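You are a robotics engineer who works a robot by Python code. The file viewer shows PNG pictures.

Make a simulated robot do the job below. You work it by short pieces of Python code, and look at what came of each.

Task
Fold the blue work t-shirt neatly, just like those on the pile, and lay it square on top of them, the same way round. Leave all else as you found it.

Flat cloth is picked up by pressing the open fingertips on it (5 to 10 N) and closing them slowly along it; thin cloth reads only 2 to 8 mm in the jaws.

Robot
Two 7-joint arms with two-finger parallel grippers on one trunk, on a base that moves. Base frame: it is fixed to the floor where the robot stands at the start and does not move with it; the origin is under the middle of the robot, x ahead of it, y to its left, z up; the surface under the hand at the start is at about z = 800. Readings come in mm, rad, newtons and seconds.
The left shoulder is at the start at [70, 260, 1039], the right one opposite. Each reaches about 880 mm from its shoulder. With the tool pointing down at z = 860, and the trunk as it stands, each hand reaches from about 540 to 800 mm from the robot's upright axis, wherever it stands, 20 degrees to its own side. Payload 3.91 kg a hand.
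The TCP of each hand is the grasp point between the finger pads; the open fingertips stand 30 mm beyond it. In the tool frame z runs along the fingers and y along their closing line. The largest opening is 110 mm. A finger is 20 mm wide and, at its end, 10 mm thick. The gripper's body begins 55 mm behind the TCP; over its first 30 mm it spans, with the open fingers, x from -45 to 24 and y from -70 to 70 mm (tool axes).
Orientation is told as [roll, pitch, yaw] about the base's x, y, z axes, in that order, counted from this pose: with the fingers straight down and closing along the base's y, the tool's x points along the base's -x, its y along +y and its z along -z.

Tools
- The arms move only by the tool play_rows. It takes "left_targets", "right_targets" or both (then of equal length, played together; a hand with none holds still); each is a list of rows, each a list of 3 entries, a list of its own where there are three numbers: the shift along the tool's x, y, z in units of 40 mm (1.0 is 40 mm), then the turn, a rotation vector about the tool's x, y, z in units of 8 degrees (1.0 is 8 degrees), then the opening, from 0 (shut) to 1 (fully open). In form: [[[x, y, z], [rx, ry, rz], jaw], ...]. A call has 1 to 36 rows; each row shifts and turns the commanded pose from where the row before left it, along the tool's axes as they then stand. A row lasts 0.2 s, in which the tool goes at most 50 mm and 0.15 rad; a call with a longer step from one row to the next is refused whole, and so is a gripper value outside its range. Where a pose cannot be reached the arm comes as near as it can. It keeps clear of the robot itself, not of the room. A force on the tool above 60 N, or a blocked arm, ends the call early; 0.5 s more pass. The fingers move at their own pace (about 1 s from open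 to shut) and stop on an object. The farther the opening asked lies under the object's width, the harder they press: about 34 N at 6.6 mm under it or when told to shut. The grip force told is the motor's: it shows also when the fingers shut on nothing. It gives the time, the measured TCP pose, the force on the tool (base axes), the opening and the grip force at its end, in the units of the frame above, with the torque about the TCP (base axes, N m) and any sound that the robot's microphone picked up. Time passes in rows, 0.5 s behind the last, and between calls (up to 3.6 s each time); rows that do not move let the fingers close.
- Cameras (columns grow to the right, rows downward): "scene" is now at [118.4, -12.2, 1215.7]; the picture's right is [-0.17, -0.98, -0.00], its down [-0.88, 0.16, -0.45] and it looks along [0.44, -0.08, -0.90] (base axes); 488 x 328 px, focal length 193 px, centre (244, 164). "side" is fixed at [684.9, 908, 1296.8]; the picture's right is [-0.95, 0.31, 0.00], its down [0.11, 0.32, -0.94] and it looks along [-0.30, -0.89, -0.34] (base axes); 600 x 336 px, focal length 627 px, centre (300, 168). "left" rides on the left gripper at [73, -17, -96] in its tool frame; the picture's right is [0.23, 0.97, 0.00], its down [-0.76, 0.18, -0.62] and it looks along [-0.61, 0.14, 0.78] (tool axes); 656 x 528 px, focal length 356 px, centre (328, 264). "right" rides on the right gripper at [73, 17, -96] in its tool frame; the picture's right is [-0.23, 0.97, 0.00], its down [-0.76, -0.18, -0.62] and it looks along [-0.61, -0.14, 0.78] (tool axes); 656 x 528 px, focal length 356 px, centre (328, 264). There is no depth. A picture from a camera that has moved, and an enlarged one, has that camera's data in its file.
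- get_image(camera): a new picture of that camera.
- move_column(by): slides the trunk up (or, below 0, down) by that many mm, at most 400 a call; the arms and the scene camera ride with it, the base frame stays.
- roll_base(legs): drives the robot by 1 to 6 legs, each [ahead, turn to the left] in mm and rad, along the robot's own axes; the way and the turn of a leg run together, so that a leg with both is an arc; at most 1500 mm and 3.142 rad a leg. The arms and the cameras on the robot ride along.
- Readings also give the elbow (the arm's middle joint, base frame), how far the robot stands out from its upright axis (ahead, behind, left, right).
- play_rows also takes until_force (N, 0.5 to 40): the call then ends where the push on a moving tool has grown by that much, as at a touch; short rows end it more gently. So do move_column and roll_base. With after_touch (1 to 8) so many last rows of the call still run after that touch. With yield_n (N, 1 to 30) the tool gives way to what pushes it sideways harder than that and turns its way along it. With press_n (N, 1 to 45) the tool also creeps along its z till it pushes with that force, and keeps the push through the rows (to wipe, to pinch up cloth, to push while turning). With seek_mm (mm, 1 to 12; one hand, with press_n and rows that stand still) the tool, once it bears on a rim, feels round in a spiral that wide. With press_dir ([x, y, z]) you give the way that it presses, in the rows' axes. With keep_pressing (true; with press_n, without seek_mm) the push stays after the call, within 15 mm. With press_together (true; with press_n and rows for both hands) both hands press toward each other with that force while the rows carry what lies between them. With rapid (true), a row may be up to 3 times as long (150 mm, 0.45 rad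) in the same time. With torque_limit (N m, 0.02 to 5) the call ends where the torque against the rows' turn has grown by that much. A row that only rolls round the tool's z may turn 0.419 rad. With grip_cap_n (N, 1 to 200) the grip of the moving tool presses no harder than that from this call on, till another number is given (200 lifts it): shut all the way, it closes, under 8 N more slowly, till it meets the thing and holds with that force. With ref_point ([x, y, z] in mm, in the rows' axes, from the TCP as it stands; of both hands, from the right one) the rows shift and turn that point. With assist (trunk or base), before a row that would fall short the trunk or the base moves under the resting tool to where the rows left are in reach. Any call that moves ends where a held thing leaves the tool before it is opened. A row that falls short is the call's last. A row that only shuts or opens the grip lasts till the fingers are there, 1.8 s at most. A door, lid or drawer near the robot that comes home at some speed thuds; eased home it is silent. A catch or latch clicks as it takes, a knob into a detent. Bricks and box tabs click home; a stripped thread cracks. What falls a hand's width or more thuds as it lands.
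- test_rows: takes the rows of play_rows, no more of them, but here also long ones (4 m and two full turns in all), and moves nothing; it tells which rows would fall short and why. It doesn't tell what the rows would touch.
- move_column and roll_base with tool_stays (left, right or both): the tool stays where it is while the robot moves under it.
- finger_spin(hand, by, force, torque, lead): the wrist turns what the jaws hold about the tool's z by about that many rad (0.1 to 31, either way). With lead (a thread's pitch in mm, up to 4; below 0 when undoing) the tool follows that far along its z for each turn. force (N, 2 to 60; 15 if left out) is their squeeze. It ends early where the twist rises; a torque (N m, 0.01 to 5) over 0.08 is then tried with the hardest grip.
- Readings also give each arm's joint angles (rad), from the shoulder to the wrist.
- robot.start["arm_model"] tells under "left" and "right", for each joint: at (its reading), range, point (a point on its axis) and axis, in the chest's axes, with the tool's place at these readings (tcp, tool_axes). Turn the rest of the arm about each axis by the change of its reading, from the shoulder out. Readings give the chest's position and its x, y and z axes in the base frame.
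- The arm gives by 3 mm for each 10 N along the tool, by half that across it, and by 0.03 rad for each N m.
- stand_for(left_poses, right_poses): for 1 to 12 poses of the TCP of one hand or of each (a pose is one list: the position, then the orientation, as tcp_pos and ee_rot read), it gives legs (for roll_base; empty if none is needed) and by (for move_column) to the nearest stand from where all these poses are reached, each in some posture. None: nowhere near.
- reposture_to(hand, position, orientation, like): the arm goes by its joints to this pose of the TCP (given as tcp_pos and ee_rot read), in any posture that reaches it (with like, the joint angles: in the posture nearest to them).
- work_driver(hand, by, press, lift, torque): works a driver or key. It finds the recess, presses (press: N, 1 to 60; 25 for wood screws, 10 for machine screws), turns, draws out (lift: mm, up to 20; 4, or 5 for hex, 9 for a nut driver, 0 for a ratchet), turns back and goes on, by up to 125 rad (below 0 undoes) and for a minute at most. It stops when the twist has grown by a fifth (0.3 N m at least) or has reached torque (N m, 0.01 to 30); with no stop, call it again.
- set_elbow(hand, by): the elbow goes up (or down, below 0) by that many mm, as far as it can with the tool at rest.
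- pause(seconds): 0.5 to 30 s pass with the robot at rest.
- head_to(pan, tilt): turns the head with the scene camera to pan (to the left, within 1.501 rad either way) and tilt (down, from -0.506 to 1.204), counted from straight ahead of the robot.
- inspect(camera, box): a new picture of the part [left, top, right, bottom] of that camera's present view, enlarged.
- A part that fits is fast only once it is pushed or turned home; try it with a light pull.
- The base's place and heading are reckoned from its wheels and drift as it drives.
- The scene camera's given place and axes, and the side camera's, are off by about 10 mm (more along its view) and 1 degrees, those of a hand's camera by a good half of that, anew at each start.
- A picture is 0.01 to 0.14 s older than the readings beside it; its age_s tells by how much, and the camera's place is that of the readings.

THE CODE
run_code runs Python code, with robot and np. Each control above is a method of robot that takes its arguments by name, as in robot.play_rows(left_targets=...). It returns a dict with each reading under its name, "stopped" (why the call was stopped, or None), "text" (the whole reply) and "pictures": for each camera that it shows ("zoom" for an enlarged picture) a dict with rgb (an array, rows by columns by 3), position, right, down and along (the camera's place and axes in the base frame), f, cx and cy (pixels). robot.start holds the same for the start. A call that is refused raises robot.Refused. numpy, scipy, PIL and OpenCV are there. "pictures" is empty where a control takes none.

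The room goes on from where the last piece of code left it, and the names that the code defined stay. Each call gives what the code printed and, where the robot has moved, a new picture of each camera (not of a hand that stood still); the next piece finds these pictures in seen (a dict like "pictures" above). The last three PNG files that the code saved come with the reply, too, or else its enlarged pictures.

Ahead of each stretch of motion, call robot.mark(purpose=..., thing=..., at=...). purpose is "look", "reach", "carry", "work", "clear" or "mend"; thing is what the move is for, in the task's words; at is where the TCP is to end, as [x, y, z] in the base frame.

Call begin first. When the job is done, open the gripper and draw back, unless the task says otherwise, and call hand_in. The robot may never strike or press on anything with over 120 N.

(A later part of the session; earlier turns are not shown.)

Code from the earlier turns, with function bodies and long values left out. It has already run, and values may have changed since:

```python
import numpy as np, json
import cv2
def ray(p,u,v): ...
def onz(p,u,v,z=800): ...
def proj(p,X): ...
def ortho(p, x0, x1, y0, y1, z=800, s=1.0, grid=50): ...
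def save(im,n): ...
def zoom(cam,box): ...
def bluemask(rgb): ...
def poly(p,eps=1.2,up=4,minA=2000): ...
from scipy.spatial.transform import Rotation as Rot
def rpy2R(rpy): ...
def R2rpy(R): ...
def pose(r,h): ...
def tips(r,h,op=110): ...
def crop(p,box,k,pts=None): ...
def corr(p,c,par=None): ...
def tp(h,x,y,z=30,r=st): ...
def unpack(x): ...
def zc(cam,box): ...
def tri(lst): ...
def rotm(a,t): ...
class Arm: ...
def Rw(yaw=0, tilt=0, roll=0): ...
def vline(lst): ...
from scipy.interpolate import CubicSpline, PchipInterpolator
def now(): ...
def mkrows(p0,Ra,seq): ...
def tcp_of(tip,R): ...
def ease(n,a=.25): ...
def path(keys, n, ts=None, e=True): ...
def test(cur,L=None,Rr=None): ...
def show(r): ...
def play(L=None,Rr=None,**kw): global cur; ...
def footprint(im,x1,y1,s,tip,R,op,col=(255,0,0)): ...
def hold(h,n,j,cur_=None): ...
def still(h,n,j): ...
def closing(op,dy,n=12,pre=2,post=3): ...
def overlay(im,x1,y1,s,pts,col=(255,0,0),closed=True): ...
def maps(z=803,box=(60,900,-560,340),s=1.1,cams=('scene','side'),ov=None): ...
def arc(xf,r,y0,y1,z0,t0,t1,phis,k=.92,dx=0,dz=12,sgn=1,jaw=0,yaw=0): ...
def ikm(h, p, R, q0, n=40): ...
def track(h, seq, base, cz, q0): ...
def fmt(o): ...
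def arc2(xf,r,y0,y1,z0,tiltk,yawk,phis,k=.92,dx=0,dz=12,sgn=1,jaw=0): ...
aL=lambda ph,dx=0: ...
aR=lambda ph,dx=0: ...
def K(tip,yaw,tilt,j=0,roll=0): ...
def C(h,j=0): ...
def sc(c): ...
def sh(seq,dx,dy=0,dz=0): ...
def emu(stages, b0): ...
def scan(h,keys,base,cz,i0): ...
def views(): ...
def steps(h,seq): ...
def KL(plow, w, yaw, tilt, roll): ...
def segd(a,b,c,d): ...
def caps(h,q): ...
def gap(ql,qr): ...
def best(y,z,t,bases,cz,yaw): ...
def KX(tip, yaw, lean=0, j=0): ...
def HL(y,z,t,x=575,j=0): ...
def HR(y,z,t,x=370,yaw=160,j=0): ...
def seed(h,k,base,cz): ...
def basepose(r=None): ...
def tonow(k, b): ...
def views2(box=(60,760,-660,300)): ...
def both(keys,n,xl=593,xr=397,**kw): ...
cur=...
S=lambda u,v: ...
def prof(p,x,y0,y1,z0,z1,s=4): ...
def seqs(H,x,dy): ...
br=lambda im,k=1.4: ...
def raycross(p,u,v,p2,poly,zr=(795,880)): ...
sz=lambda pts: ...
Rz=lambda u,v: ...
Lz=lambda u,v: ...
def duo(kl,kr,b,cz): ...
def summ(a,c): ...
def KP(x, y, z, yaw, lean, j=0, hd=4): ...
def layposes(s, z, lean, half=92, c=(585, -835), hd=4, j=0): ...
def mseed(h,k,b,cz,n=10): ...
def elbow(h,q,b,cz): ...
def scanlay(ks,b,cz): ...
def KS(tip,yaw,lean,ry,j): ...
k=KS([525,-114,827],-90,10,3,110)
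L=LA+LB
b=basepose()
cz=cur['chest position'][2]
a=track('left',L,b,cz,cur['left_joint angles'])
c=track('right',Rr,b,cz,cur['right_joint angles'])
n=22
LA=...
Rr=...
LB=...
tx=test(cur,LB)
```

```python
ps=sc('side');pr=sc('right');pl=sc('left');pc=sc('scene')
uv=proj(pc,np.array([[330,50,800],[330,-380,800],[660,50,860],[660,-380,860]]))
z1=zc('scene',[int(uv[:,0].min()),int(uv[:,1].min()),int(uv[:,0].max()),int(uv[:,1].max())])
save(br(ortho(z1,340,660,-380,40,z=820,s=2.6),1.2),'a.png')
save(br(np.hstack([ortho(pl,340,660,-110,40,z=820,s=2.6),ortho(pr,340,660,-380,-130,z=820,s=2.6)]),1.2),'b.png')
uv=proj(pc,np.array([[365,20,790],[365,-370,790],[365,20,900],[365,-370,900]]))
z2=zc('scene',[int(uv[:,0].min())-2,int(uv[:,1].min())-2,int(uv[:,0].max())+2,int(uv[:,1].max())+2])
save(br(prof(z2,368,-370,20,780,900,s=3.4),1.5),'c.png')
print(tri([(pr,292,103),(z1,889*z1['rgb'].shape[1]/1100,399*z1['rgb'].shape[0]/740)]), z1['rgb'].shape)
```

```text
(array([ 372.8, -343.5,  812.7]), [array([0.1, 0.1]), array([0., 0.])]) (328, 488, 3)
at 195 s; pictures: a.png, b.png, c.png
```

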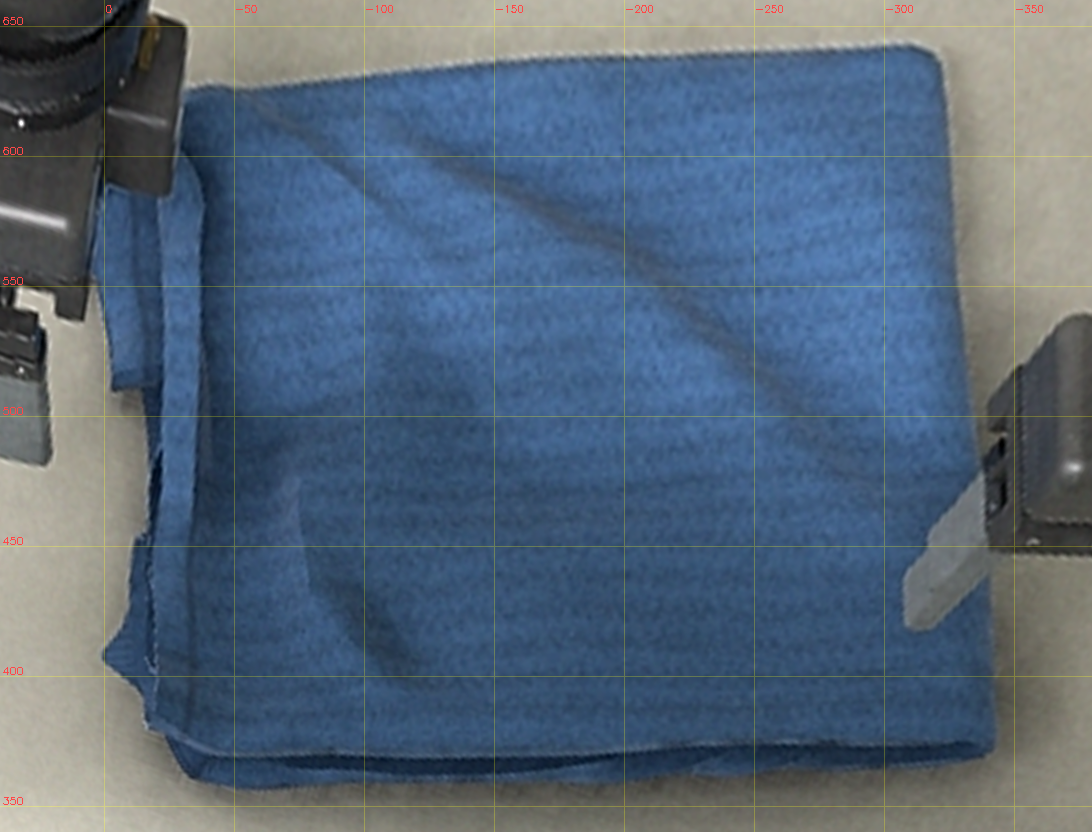

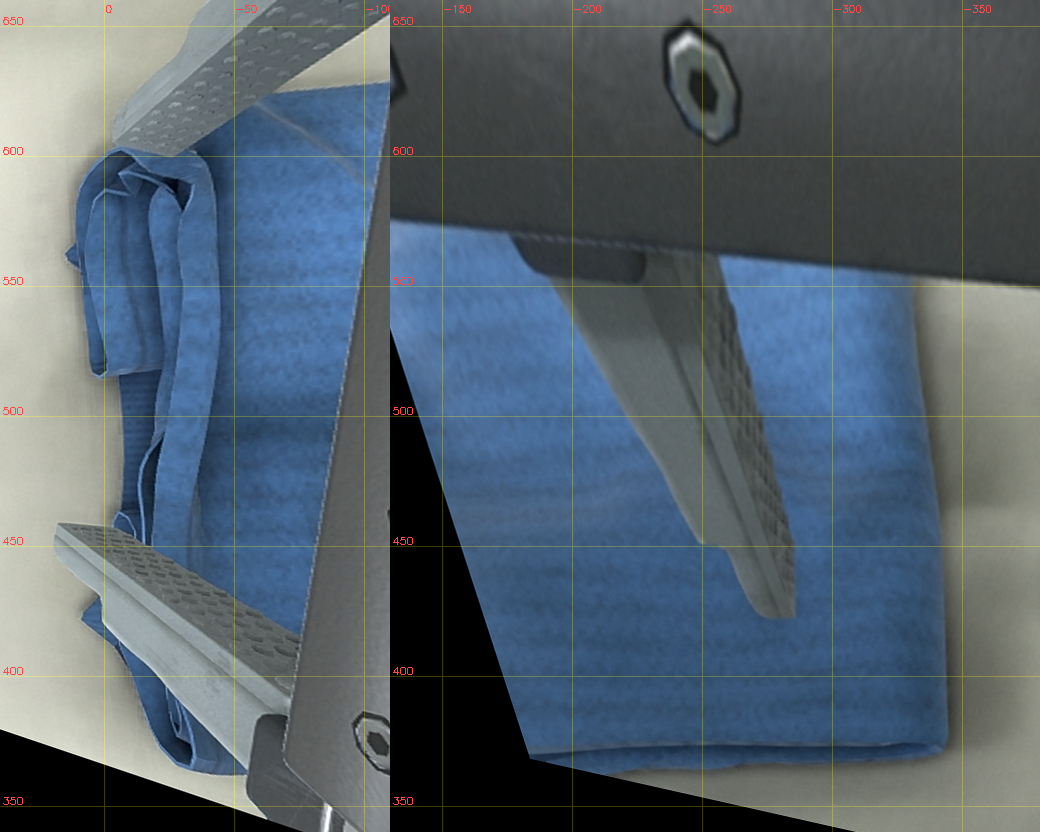

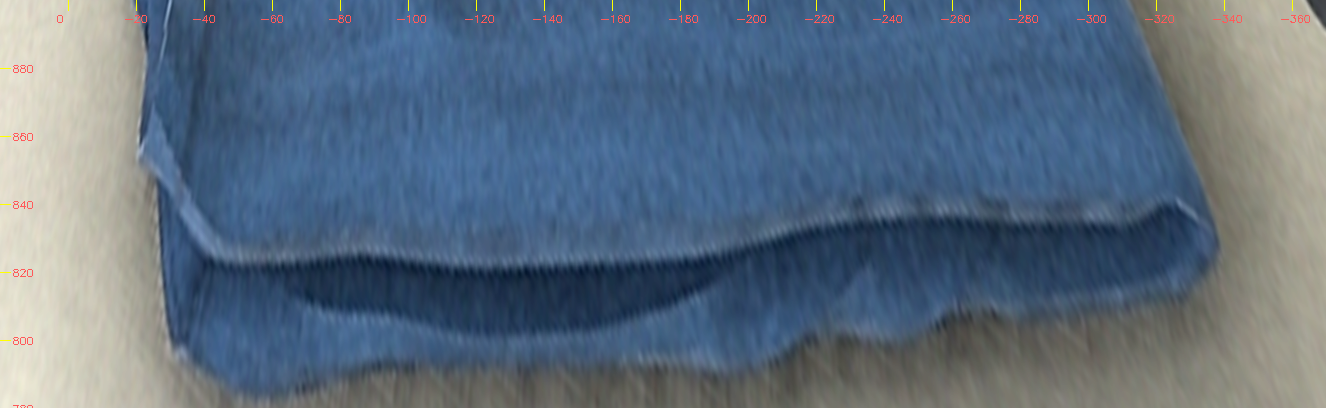

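```python
def KF(plow,w,yaw,lean,hd=3):
    # pose from the -y finger's inner tip edge; lean>0 fingers toward +y; hd: skew of the fold edge
    Z=Rot.from_euler('z',hd,degrees=True).as_matrix(); R=Z@Rot.from_euler('x',lean,degrees=True).as_matrix()@Rw(yaw,0)
    a=R[:,1]*np.sign(R[1,1]); return (tcp_of(np.array(plow)+a*w/2,R),R,w)
for b in [(35,-52,-34),(35,-52,-38),(35,-52,-42),(35,-52,-46),(45,-62,-42),(45,-430,5)]:
  for cz in (1260,1340):
    kl=[KF([592,-330,805],45,-180,t) for t in (0,8,14,18,22,28)]; kr=[KF([405,-342,805],45,0,t) for t in (0,8,14,18,22,28)]
    a=track('left',kl,b,cz,mseed('left',kl[0],b,cz));c=track('right',kr,b,cz,cur['right_joint angles'])
    print(b,cz,summ(a,c),[int(gap(x[2],y[2])) for x,y in zip(a,c)])
```

```text
(35, -52, -34) 1260 L  0.422  0.242 -0.113 -0.413 -0.643   X    | R  0.362  0.462  0.522  0.552  0.585  0.615 | gap 23 [63, 48, 24, 22, 29, 61]
(35, -52, -34) 1340 L  0.332 -0.123 -0.593   X      X      X    | R  0.362  0.442  0.492  0.522  0.542  0.572 | gap 21 [56, 20, 29, 61, 58, 54]
(35, -52, -38) 1260 L  0.445  0.335  0.223 -0.133 -0.433 -0.753 | R  0.302  0.382  0.432  0.462  0.492  0.532 | gap 22 [68, 59, 44, 22, 22, 34]
(35, -52, -38) 1340 L  0.475  0.252 -0.293 -0.573 -0.833   X    | R  0.292  0.362  0.402  0.432  0.452  0.472 | gap 22 [65, 43, 22, 27, 48, 59]
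(35, -52, -42) 1260 L  0.455  0.355  0.275  0.183 -0.163 -0.573 | R  0.232  0.302  0.352  0.382  0.402  0.432 | gap 22 [71, 64, 55, 44, 21, 22]
(35, -52, -42) 1340 L  0.495  0.375  0.103 -0.293 -0.573   X    | R  0.222  0.282  0.322  0.332  0.352  0.362 | gap 22 [70, 60, 32, 21, 26, 63]
(35, -52, -46) 1260 L  0.455  0.375  0.295  0.235  0.153 -0.363 | R  0.162  0.222  0.262  0.292  0.312  0.332 | gap 19 [74, 67, 60, 54, 42, 18]
(35, -52, -46) 1340 L  0.505  0.405  0.305  0.083 -0.313 -0.693 | R  0.142  0.192  0.222  0.232  0.232  0.232 | gap 20 [76, 66, 54, 27, 19, 30]
(45, -62, -42) 1260 L  0.455  0.365  0.295  0.225  0.113 -0.433 | R  0.232  0.312  0.362  0.392  0.412  0.452 | gap 20 [73, 66, 59, 52, 38, 19]
(45, -62, -42) 1340 L  0.495  0.395  0.285 -0.053 -0.403 -0.763 | R  0.222  0.292  0.332  0.352  0.372  0.392 | gap 22 [72, 64, 51, 27, 21, 38]
(45, -430, 5) 1260 L  0.445  0.322  0.232  0.162  0.092 -0.032 | R -0.287 -0.237 -0.167 -0.107 -0.037  0.097 | gap -0 [24, 17, 12, 9, 6, 0]
(45, -430, 5) 1340 L  0.402  0.282  0.172  0.082 -0.042 -0.533 | R -0.027  0.067  0.157  0.227  0.307  0.437 | gap -23 [22, 20, 18, 14, -4, -22]
at 195 s; pictures: none, as the robot has not moved
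```

```python
b0=basepose();cz=cur['chest position'][2]
bs=[(b0[0],b0[1],h) for h in np.linspace(b0[2],-42,6)]
c=track('right',[C('right')]*6,bs,cz,cur['right_joint angles']); g=[int(gap(np.array(cur['left_joint angles']),y[2])) for y in c]; print(fmt(c),g)
if min(g)>15:
    robot.mark(purpose='reach',thing='blue work t-shirt (fold edge)',at=[505,-205,893])
    cur=robot.roll_base(legs=[[0,float(np.radians(-42-b0[2]))]],tool_stays='right'); show(cur); print(basepose())
```

```text
0.247  0.297  0.347  0.407  0.402  0.312 [228, 190, 153, 114, 77, 36]
t 198.8 stopped None base [35.8, -52.1, -0.719] chest [35.5, -51.7, 1260.3]
left tip [ 508.2 -193.2  864.9] tcp_pos=[504.8, -196.4, 894.5] ee_rot=[0.04, 0.15, -2.124] contact_force=[0.1, -0.1, 0.2] opening=109.2 grasp_force=0.1 q [1.651, 0.34, -2.11, 1.958, -1.222, -0.129, 1.749] elbow [601.0, -66.0, 1274.0]
right tip [ 408.5 -329.4  871.9] tcp_pos=[408.7, -332.1, 901.8] ee_rot=[0.089, 0.005, 0.023] contact_force=[0.3, 0.2, 0.3] opening=69.2 grasp_force=0.1 q [1.504, -0.065, -1.822, 1.468, -1.257, 0.024, 2.367] elbow [234.0, -499.0, 1228.0]
(35.5, -51.7, np.float64(-41.16867795354616))
at 199 s; pictures: scene, right, left, side
```

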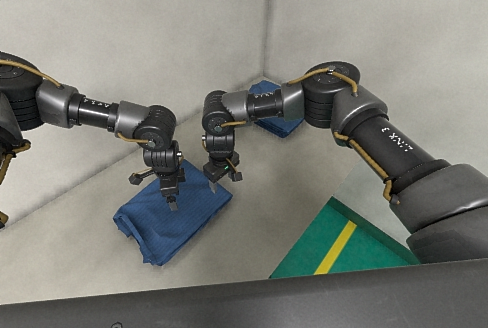

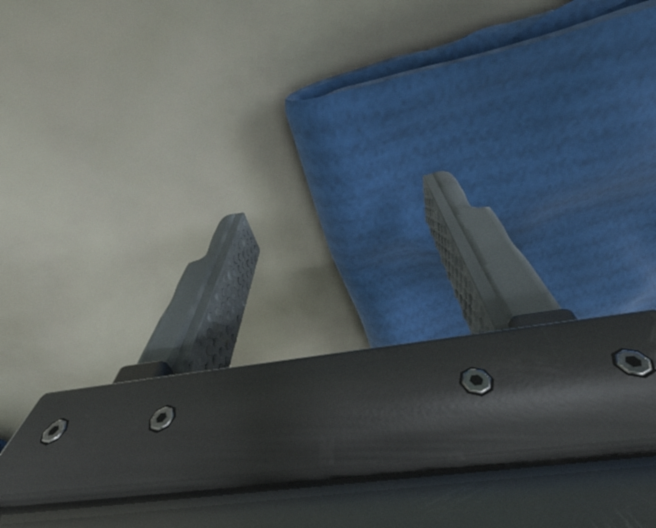

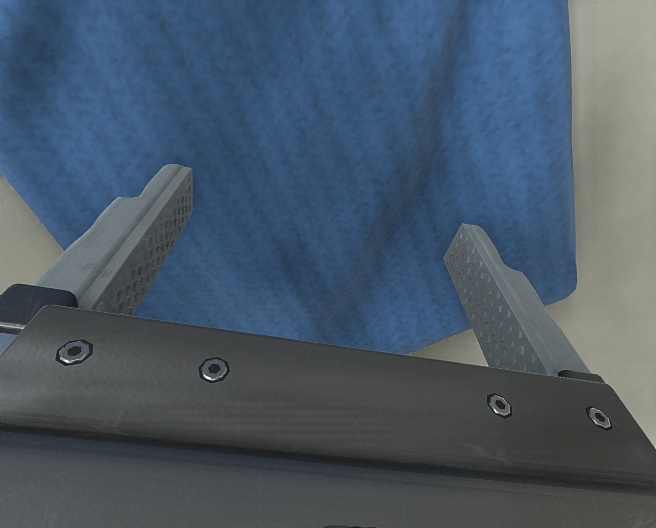

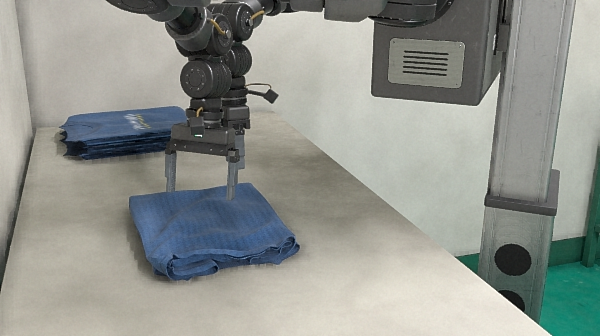

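```python
kl=KF([594,-336,832],56,-180,15);kr=KF([408,-351,832],48,0,15)
L=path([C('left',110),KX([565,-250,872],-150,11,85),KX([592,-305,858],-175,14,60),kl],14,ts=[0,.4,.75,1])
Rr=path([C('right',69),kr],14)
print(steps('left',L),steps('right',Rr)); tx=test(cur,L,Rr); print(tx)
if tx.startswith('every') and steps('left',L)[1]<.15:
    robot.mark(purpose='reach',thing='blue work t-shirt (fold edge)',at=[500,-325,865])
    play(L,Rr)
    ps=sc('side');pr=sc('right');pl=sc('left');pc=sc('scene')
    save(br(np.hstack([ortho(pl,530,670,-380,-260,z=815,s=5,grid=20),ortho(pr,335,475,-390,-270,z=815,s=5,grid=20)]),1.2),'b.png')
```

```text
[19.772  0.114] [3.035 0.015]
every row is in reach
t 202.0 stopped None base [35.8, -52.1, -0.718] chest [35.3, -51.9, 1259.7]
left tip [ 592.7 -308.9  839.1] tcp_pos=[593.2, -316.7, 868.1] ee_rot=[-0.264, 0.0, -3.084] contact_force=[0.3, -0.1, 0.2] opening=57.2 grasp_force=0.0 q [1.56, -0.049, -2.353, 0.888, -1.197, 0.511, 0.169] elbow [516.0, -180.0, 1234.0]
right tip [ 407.3 -327.6  838.1] tcp_pos=[407.6, -335.2, 867.1] ee_rot=[0.257, -0.002, 0.049] contact_force=[0.4, 0.2, 0.4] opening=49.1 grasp_force=0.1 q [1.433, 0.0, -1.854, 1.398, -1.115, 0.117, 2.21] elbow [218.0, -517.0, 1199.0]
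  > left joints allow a turn about the tool's z of: [3.316, -2.967]
  > right joints allow a turn about the tool's z of: [0.873, -5.585]
at 202 s; pictures: scene, right, left, side, b.png
```

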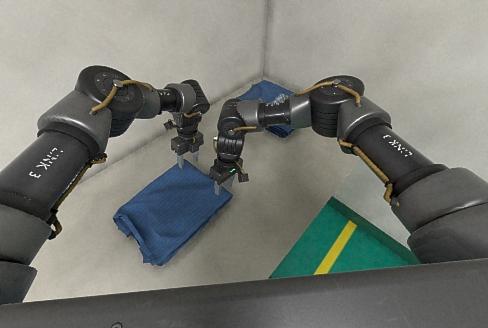

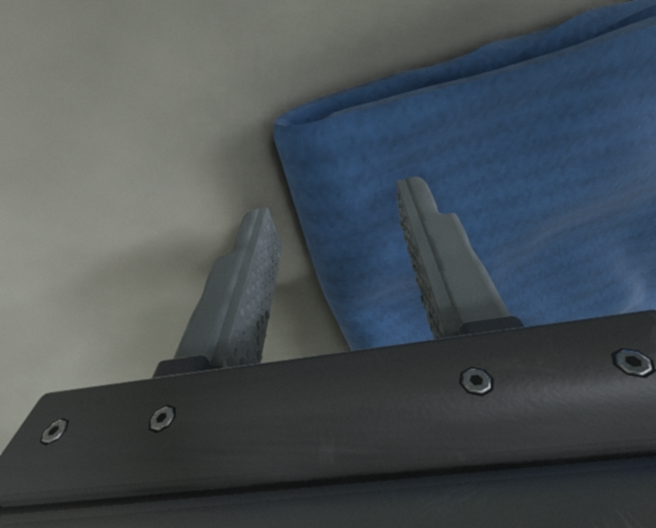

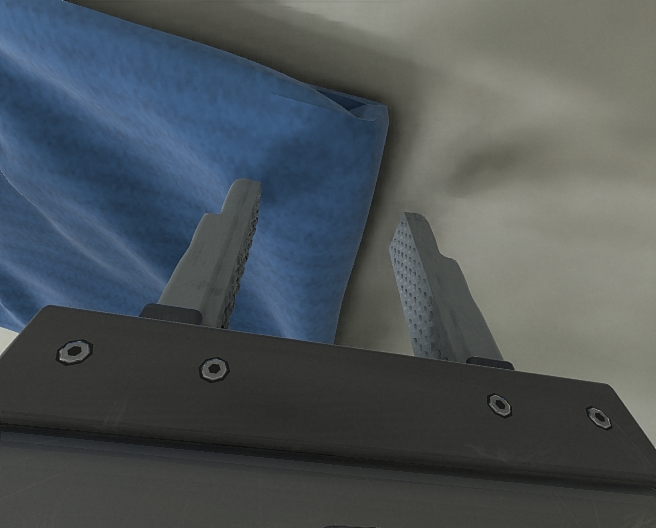

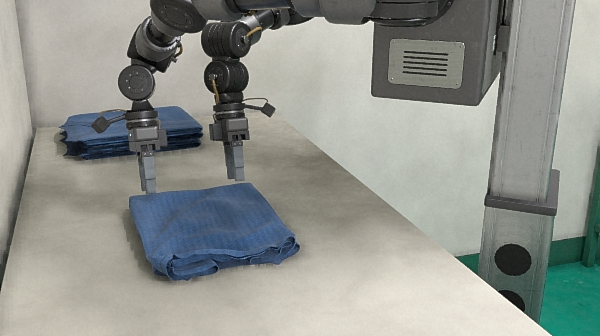

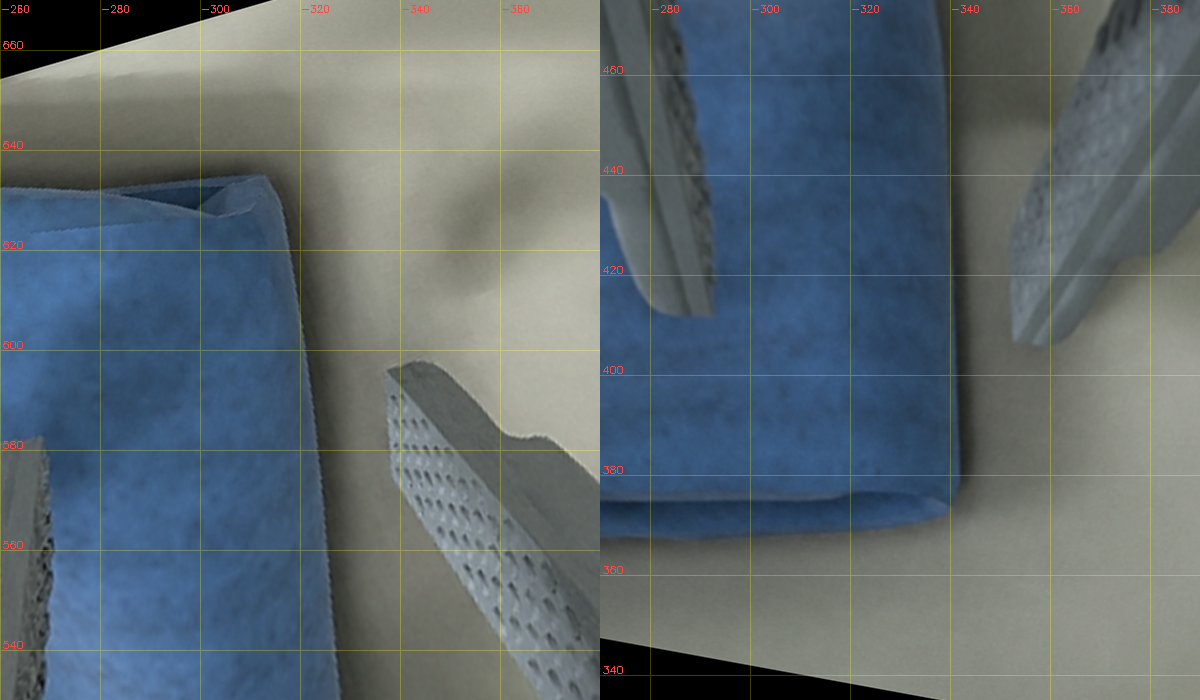

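```python
def pinchseq(x,yf,w0,yaw):
    s=[KF([x,yf+dy,z],w0,yaw,15) for dy,z in [(-11,824),(-9,814),(-7,807.5),(-3,805.5),(2,805.3),(5,805.3)]]
    for i in range(1,13):
        f=i/12; w=w0*(1-f); k=KF([x,yf+5+2*f,805.3+2*f],max(w,7),yaw,15); s.append((k[0],k[1],w))
    return s+[s[-1]]*3
L=pinchseq(594,-321,55,-180);Rr=pinchseq(408,-341,46,0)
print(steps('left',L),steps('right',Rr)); tx=test(cur,L,Rr); print(tx)
if tx.startswith('every'):
    robot.mark(purpose='reach',thing='blue work t-shirt (pinch the fold edge)',at=[500,-330,838])
    play(L,Rr)
    save(br(np.hstack([cv2.resize(zoom('left',[180,60,480,330])['rgb'],(700,630)),cv2.resize(zoom('right',[180,60,480,330])['rgb'],(700,630))]),1.3),'b.png')
    save(cv2.resize(zoom('side',[120,160,310,290])['rgb'],(1330,910)),'a.png')
```

```text
[1.0198e+01 6.0000e-03] [1.0198e+01 6.0000e-03]
every row is in reach
t 207.1 stopped None base [35.8, -52.1, -0.718] chest [34.3, -50.9, 1260.3]
left tip [ 593.  -309.7  810.7] tcp_pos=[593.3, -317.6, 839.6] ee_rot=[-0.267, 0.004, -3.091] contact_force=[0.2, 1.8, 6.7] opening=7.8 grasp_force=25.7 q [1.471, -0.091, -2.363, 0.738, -1.211, 0.511, 0.091] elbow [500.9, -188.0, 1201.0]
right tip [ 407.8 -329.6  810.5] tcp_pos=[408.3, -337.6, 839.4] ee_rot=[0.271, 0.002, 0.056] contact_force=[1.2, 1.3, 5.8] opening=7.8 grasp_force=19.2 q [1.379, -0.01, -1.876, 1.316, -1.087, 0.12, 2.135] elbow [217.0, -511.0, 1179.0]
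  > left joints allow a turn about the tool's z of: [3.316, -3.142]
  > right joints allow a turn about the tool's z of: [1.047, -5.585]
at 207 s; pictures: scene, right, left, side, b.png, a.png
```

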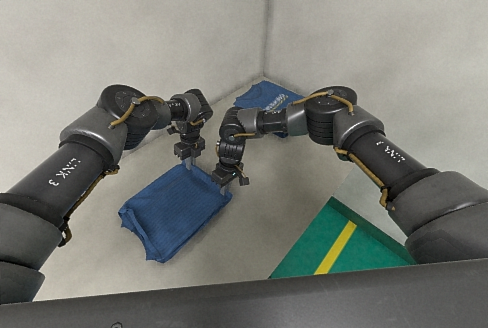

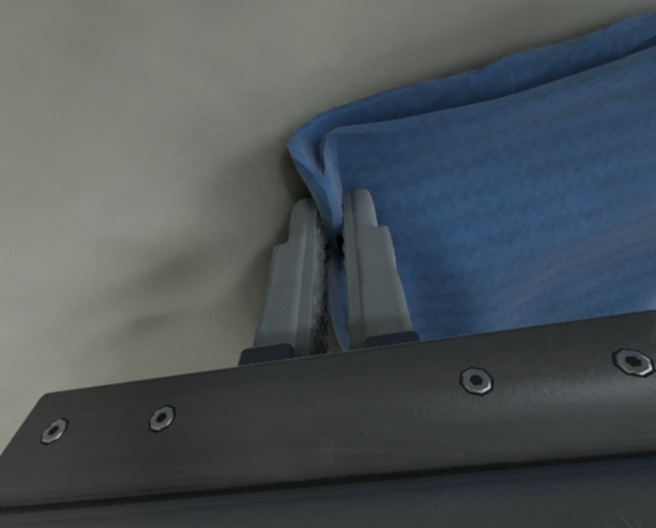

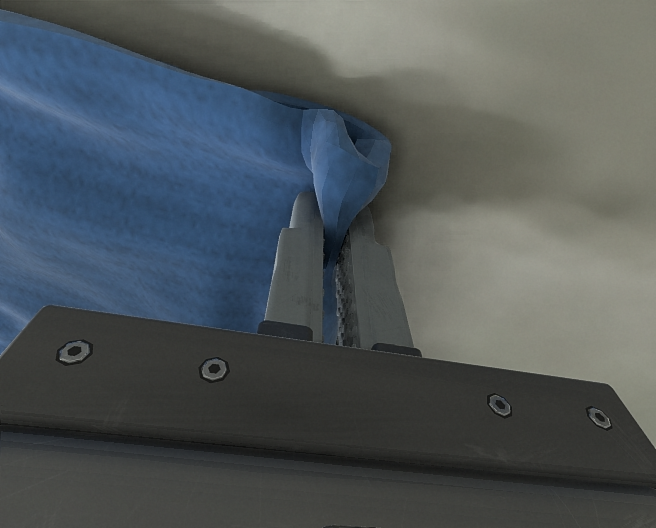

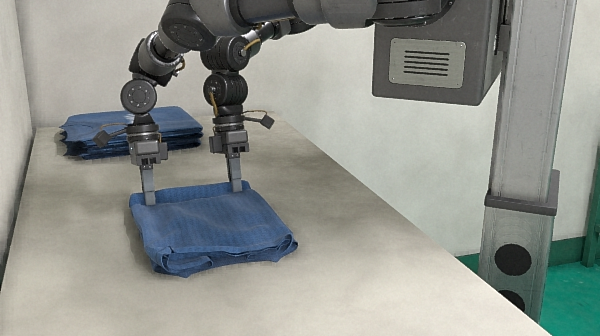

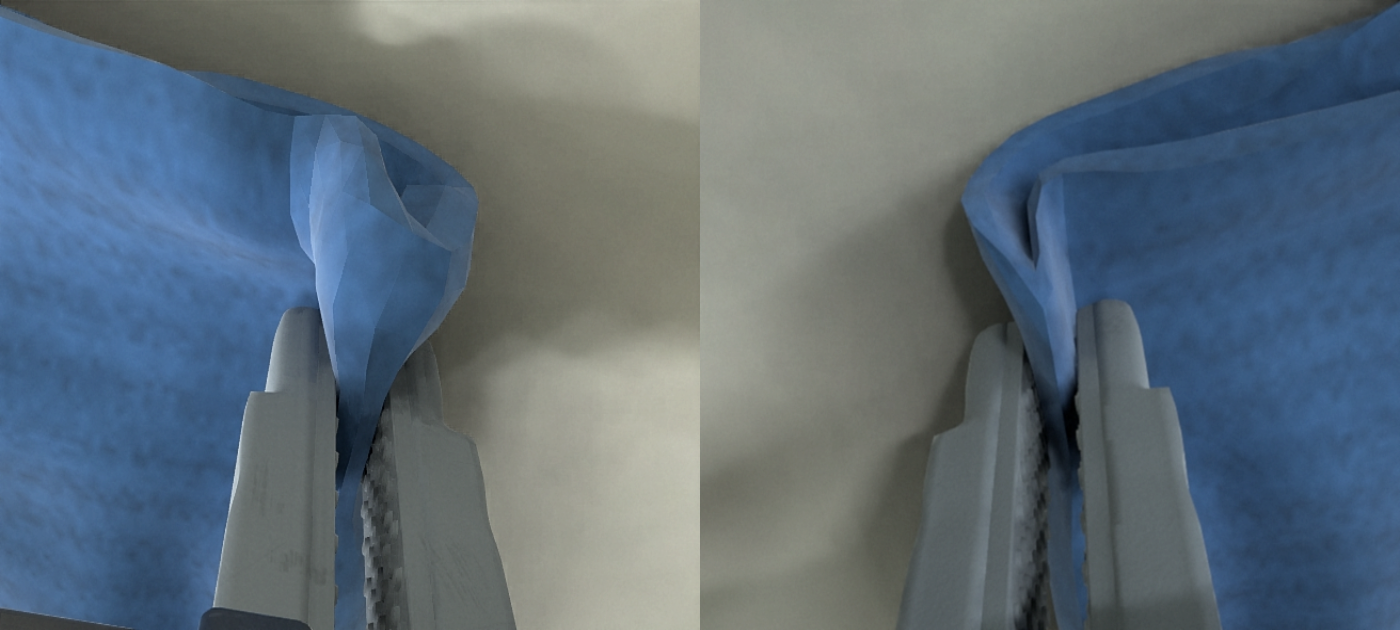

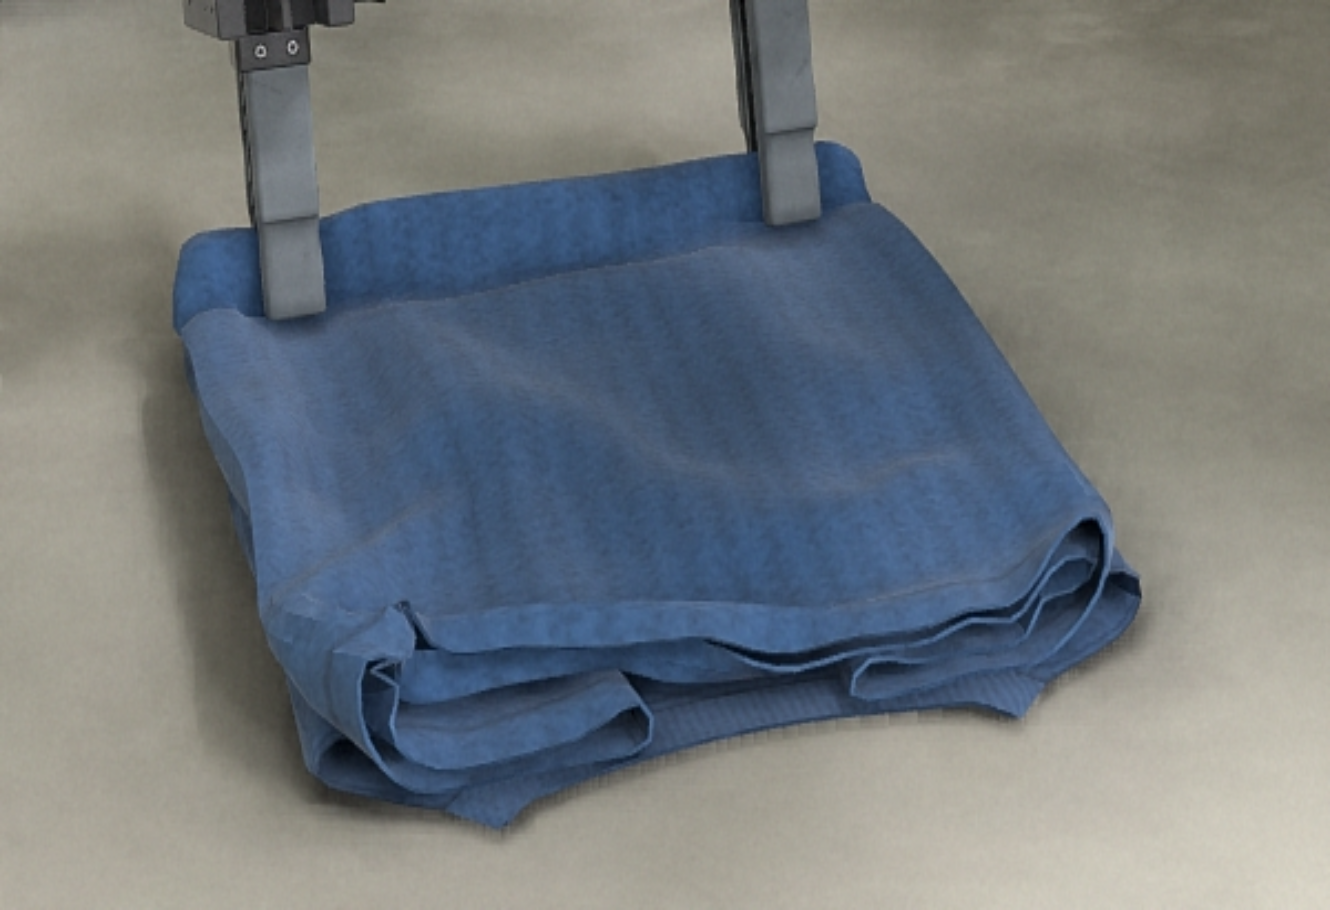

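```python
ks=[(190,1195,60),(165,1150,58),(100,1090,50),(0,990,42),(-90,905,36),(-150,872,35)]
for b in [(45,-400,-36),(45,-400,-42),(45,-430,-34),(45,-430,-40),(45,-460,-34),(45,-460,-40),(20,-460,-36)]:
  for cz in (1340,1420):
    scanlay(ks,b,cz)
```

```text
(45, -400, -36) 1340 L  0.145  0.132  0.092  0.022 -0.052 -0.085 | R   X     0.342  0.572  0.802  0.875  0.915 | gap 42 elb [-807, -834, -900, -953, -975, -988]
(45, -400, -36) 1420 L  0.165  0.145  0.102  0.065  0.212  0.122 | R   X      X     0.512  0.732  0.862  0.972 | gap 37 elb [-786, -791, -878, -927, -943, -955]
(45, -400, -42) 1340 L  0.125  0.125  0.135  0.102  0.032 -0.052 | R   X      X     0.322  0.612  0.772  0.895 | gap 27 elb [-771, -775, -845, -920, -950, -967]
(45, -400, -42) 1420 L  0.135  0.135  0.145  0.112  0.232  0.242 | R   X      X      X     0.522  0.682  0.812 | gap 33 elb [-806, -808, -814, -889, -914, -931]
(45, -430, -34) 1340 L  0.155  0.145  0.112  0.042 -0.032 -0.112 | R  0.362  0.482  0.652  0.842  0.875  0.925 | gap 51 elb [-859, -896, -944, -989, -1009, -1021]
(45, -430, -34) 1420 L  0.165  0.155  0.122  0.062  0.252  0.182 | R  0.302  0.422  0.602  0.792  0.912  1.022 | gap 48 elb [-839, -874, -927, -966, -979, -988]
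(45, -430, -40) 1340 L  0.125  0.125  0.145  0.112  0.042 -0.052 | R   X     0.132  0.432  0.672  0.822  0.895 | gap 35 elb [-786, -812, -902, -961, -987, -1002]
(45, -430, -40) 1420 L  0.135  0.135  0.145  0.122  0.072  0.272 | R   X      X     0.362  0.602  0.742  0.872 | gap 29 elb [-794, -796, -876, -934, -953, -967]
(45, -460, -34) 1340 L  0.155  0.155  0.155  0.072  0.002 -0.082 | R  0.392  0.492  0.642  0.822  0.875  0.894 | gap 62 elb [-896, -928, -971, -1015, -1035, -1046]
(45, -460, -34) 1420 L  0.165  0.155  0.155  0.082  0.052  0.262 | R  0.352  0.442  0.602  0.782  0.892  1.002 | gap 57 elb [-883, -910, -955, -991, -1004, -1013]
(45, -460, -40) 1340 L  0.125  0.115  0.145  0.155  0.062 -0.022 | R   X     0.222  0.442  0.662  0.802  0.895 | gap 39 elb [-813, -865, -934, -987, -1013, -1028]
(45, -460, -40) 1420 L  0.125  0.115  0.135  0.145  0.092  0.022 | R   X      X     0.392  0.602  0.742  0.862 | gap 33 elb [-806, -813, -911, -962, -979, -992]
(20, -460, -36) 1340 L  0.165  0.165  0.175  0.142  0.062 -0.022 | R   X     0.232  0.482  0.702  0.842  0.895 | gap 46 elb [-847, -854, -931, -989, -1016, -1032]
(20, -460, -36) 1420 L  0.185  0.175  0.175  0.152  0.102  0.252 | R   X      X     0.412  0.642  0.772  0.892 | gap 42 elb [-821, -823, -907, -962, -982, -997]
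at 207 s; pictures: none, as the robot has not moved
```

```python
def G(mx,my,z,phi,lean,half=93,j=0,dz=0):
    a=np.radians(phi+90); n=np.array([np.cos(a),np.sin(a)]); m=np.array([mx,my],float)
    return KP(*(m+half*n),z+dz,-90,lean,j,phi),KP(*(m-half*n),z-dz,90,lean,j,phi)
def gpath(keys,n,first=None,**kw):
    # smooth in the packet's own terms, so that the hands keep their distance
    keys=np.array(keys,float); ts=np.array(kw.get('ts',np.linspace(0,1,len(keys)))); P=PchipInterpolator(ts,keys)
    s=np.clip(ease(n) if kw.get('e',True) else (np.arange(n)+1)/n,0,1)
    o=[G(*P(t)) for t in s]; return [a for a,_ in o],[b for _,b in o]
def gnow():
    tp={h:pose(cur,h)[0]+30*pose(cur,h)[1][:,2] for h in('left','right')}; m=(tp['left']+tp['right'])/2; d=tp['left']-tp['right']
    phi=np.degrees(np.arctan2(d[1],d[0]))-90; zt=pose(cur,'left')[1][:,2]; u=np.array([np.cos(np.radians(phi)),np.sin(np.radians(phi)),0])
    return [round(float(v),1) for v in (m[0],m[1],m[2],phi,np.degrees(np.arctan2(zt@u,-zt[2])))],round(float(np.linalg.norm(d)),1)
print(gnow())
g0=gnow()[0]; g0[2]+=150
keys=[g0,(485,-320,1085,-82,-3),(450,-338,1185,-64,20),(420,-375,1225,-36,45)]
L,Rr=gpath(keys,20)
b=basepose()
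a=track('left',L,b,1410,cur['left_joint angles']);c=track('right',Rr,b,1410,cur['right_joint angles']); print(fmt(a));print(fmt(c));print([int(gap(x[2],y[2])) for x,y in zip(a,c)])
print(elbow('left',a[-1][2],b,1410),elbow('right',c[-1][2],b,1410))
```

```text
([500.4, -319.6, 810.6, -83.9, -15.3], 186.3)
 0.235  0.255  0.275  0.295  0.325  0.355  0.375  0.405  0.435  0.455  0.475  0.485  0.454  0.364  0.284  0.214  0.164  0.144  0.134  0.134
 0.372  0.372  0.372  0.372  0.362  0.352  0.332  0.312  0.302  0.292  0.282  0.272  0.272  0.272  0.282  0.292  0.244  0.204  0.184  0.174
[48, 51, 55, 58, 61, 65, 68, 72, 77, 80, 81, 82, 82, 82, 76, 62, 47, 36, 31, 29]
[ 419.01274539 -156.47678682 1640.01610245] [ 175.07729599 -460.40181342 1631.09398611]
at 207 s; pictures: none, as the robot has not moved
```

```python
robot.mark(purpose='carry',thing='folded blue work t-shirt',at=[430,-385,1248])
cur=robot.move_column(by=150); show(cur)
print(gnow())
save(cv2.resize(zoom('side',[110,90,330,290])['rgb'],(1100,1000)),'a.png')
```

```text
t 209.9 stopped None base [35.8, -52.1, -0.718] chest [35.6, -52.3, 1410.3]
left tip [ 594.1 -310.9  956.9] tcp_pos=[594.4, -318.7, 985.9] ee_rot=[-0.262, 0.002, -3.091] contact_force=[0.2, 0.1, -0.4] opening=7.5 grasp_force=24.9 q [1.466, -0.087, -2.36, 0.74, -1.204, 0.504, 0.093] elbow [502.0, -187.0, 1350.0]
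right tip [ 408.2 -330.7  957.4] tcp_pos=[408.8, -338.7, 986.3] ee_rot=[0.269, 0.005, 0.056] contact_force=[0.7, 0.0, -0.2] opening=7.0 grasp_force=15.9 q [1.382, -0.016, -1.895, 1.314, -1.073, 0.127, 2.142] elbow [218.0, -510.0, 1330.0]
([501.1, -320.8, 957.2, -83.9, -15.0], 186.9)
at 210 s; pictures: scene, right, left, side, a.png
```

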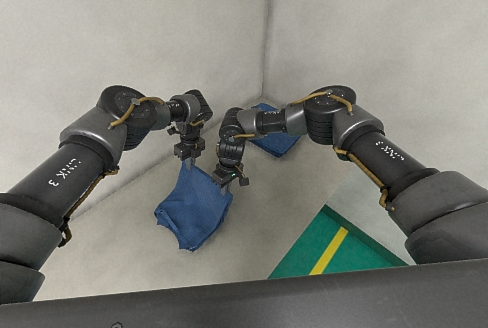

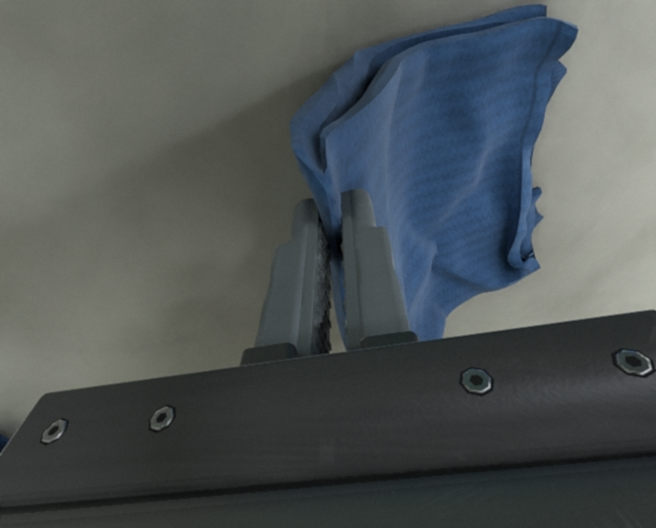

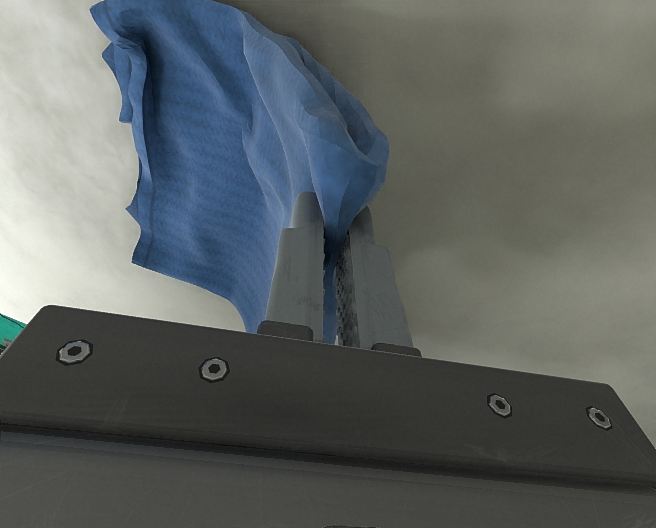

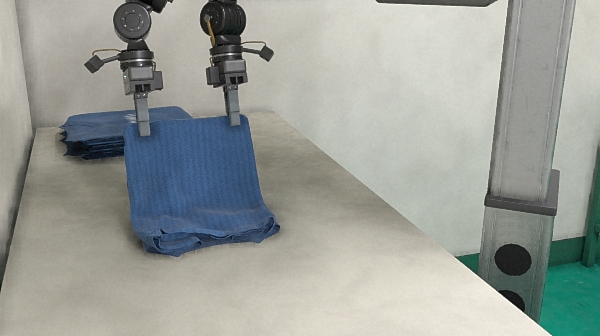

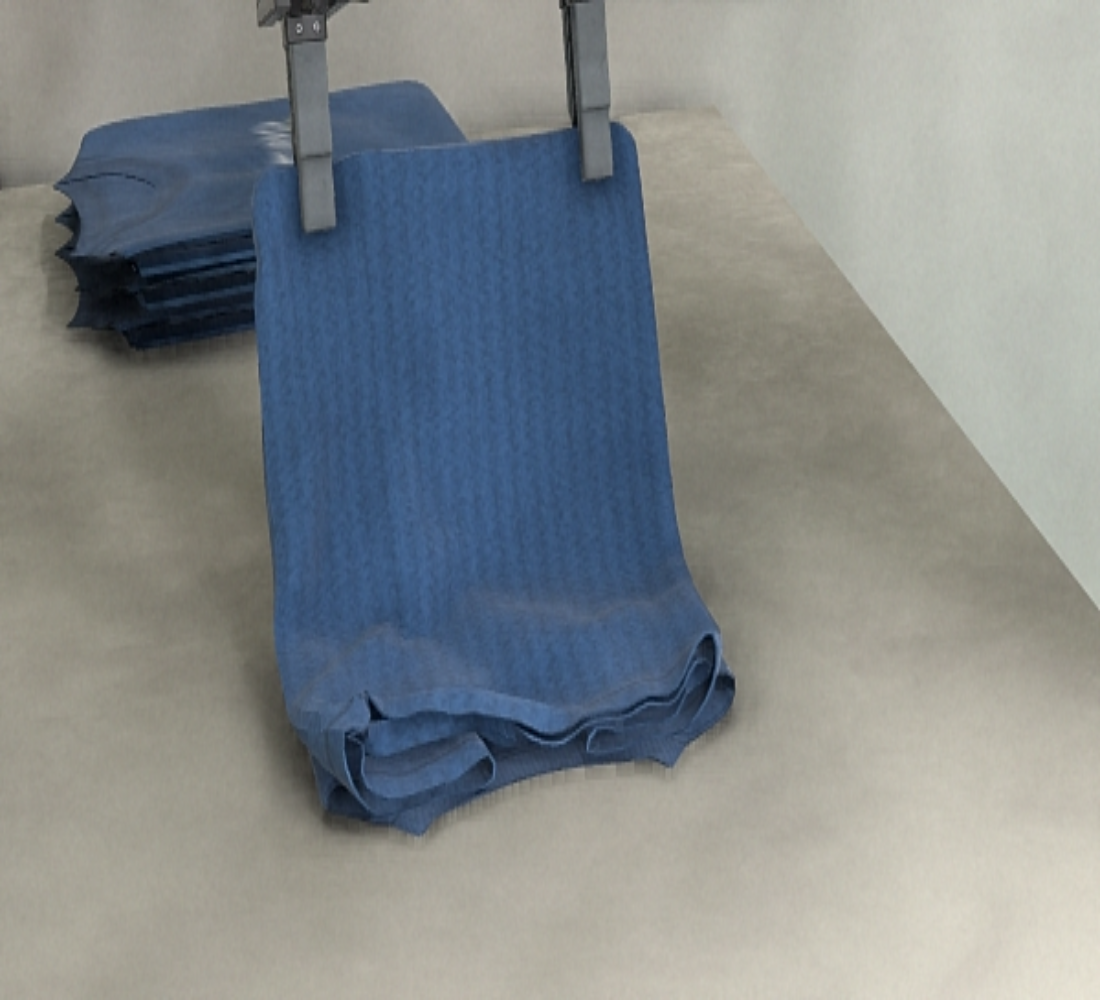

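```python
g0=gnow()[0]
keys=[g0,(492,-318,1075,-83,-5),(472,-335,1175,-72,14),(450,-372,1220,-50,34),(440,-392,1225,-36,42)]
L,Rr=gpath(keys,24,ts=[0,.27,.55,.82,1])
b=basepose()
a=track('left',L,b,1410,cur['left_joint angles']);c=track('right',Rr,b,1410,cur['right_joint angles']); print(fmt(a));print(fmt(c));print([int(gap(x[2],y[2])) for x,y in zip(a,c)])
print(steps('left',L),steps('right',Rr)); tx=test(cur,L,Rr); print(tx)
if tx.startswith('every') and max(steps('left',L)[1],steps('right',Rr)[1])<.15:
    play(L,Rr); print(gnow())
    save(cv2.resize(zoom('side',[120,0,360,240])['rgb'],(1000,1000)),'a.png')
```

```text
0.245  0.255  0.275  0.295  0.315  0.335  0.355  0.375  0.405  0.425  0.445  0.465  0.485  0.495  0.495  0.434  0.364  0.314  0.274  0.254  0.244  0.244  0.244  0.244
 0.372  0.372  0.372  0.362  0.362  0.352  0.332  0.322  0.302  0.292  0.282  0.262  0.262  0.252  0.262  0.272  0.282  0.302  0.332  0.324  0.304  0.294  0.284  0.284
[49, 52, 54, 57, 59, 62, 65, 68, 72, 76, 79, 80, 81, 82, 82, 82, 81, 73, 64, 55, 50, 47, 46, 46]
[22.039  0.106] [21.99   0.106]
every row is in reach
t 215.7 stopped None base [35.8, -52.1, -0.718] chest [35.0, -52.4, 1410.3]
left tip [ 494.1 -316.6 1225.6] tcp_pos=[477.9, -304.7, 1247.9] ee_rot=[0.733, 0.0, -2.204] contact_force=[-0.5, -0.1, -0.7] opening=7.3 grasp_force=24.7 q [2.199, -0.009, -2.143, 2.281, -1.232, -0.407, 2.314] elbow [478.0, -132.0, 1619.0]
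right tip [ 384.  -466.6 1225.2] tcp_pos=[367.6, -454.7, 1247.4] ee_rot=[-0.74, -0.002, 0.939] contact_force=[0.5, 0.2, -0.3] opening=6.8 grasp_force=15.4 q [2.133, 0.087, -2.086, 2.238, -1.194, -0.492, 2.033] elbow [161.0, -515.0, 1599.0]
  > left joints allow a turn about the tool's z of: [5.236, -0.698]
  > right joints allow a turn about the tool's z of: [0.873, -5.061]
([439.0, -391.6, 1225.4, -36.3, 42.0], 186.1)
at 216 s; pictures: scene, right, left, side, a.png
```

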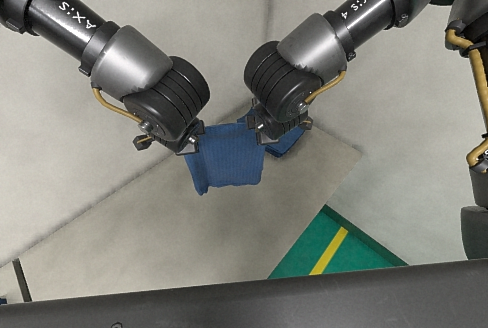

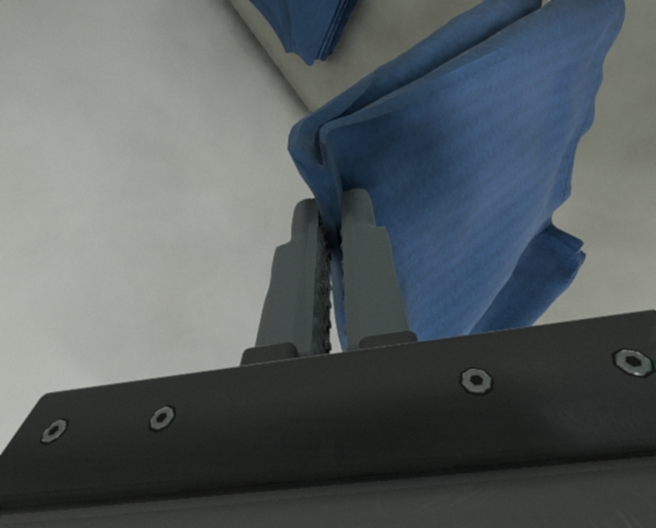

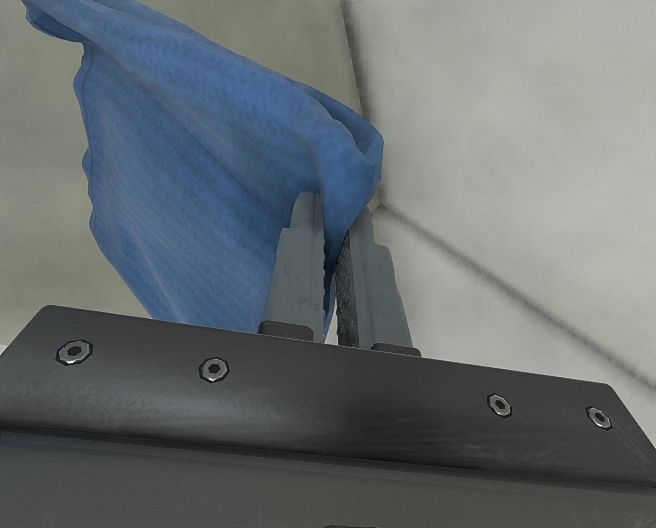

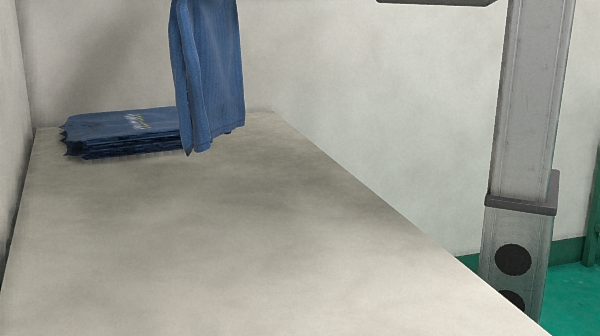

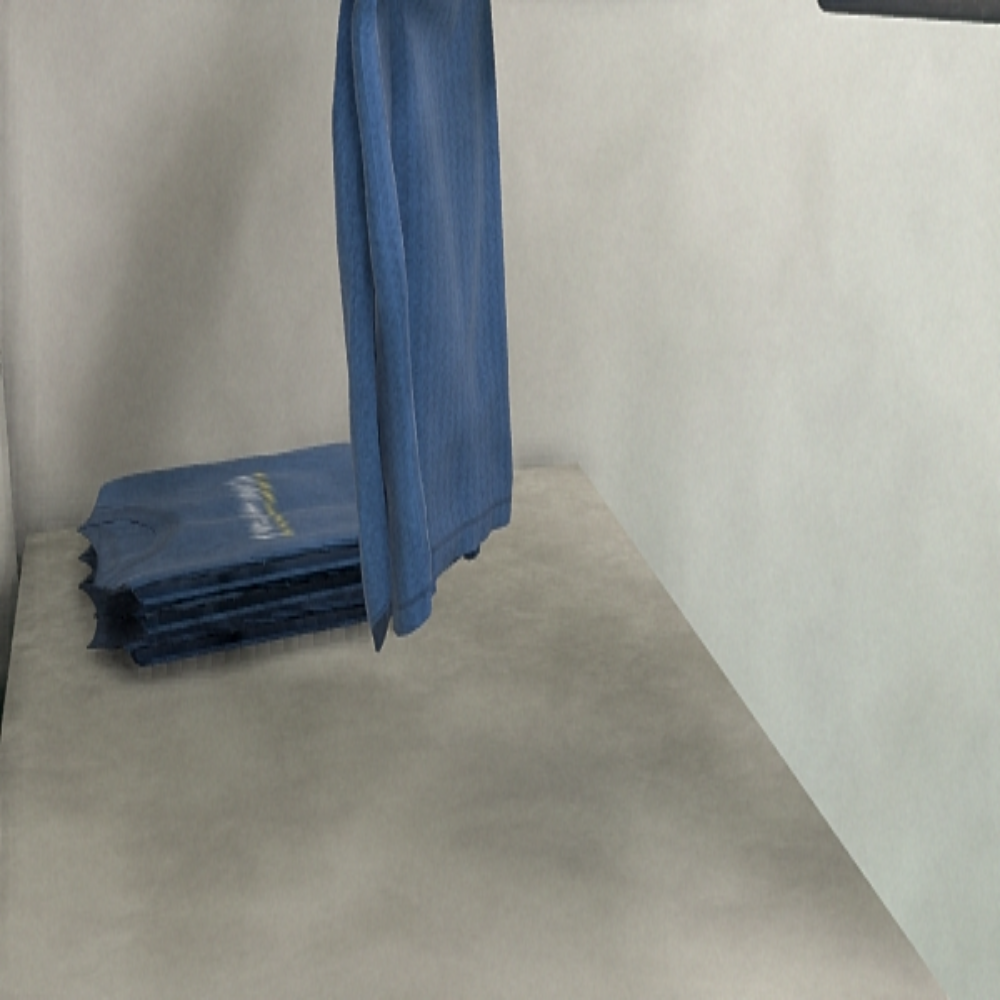

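```python
ps=sc('side');pr=sc('right');pl=sc('left');pc=sc('scene')
z1=zc('scene',[160,105,310,206]); save(br(cv2.resize(z1['rgb'],(1220,820)),1.4),'a.png')
z2=zc('side',[160,90,270,170]); save(br(cv2.resize(z2['rgb'],(1200,672)),1.4),'b.png')
save(br(np.hstack([pl['rgb'],pr['rgb']]),1.5),'c.png')
print(z2['rgb'].shape)
```

```text
(336, 600, 3)
at 216 s; pictures: a.png, b.png, c.png
```

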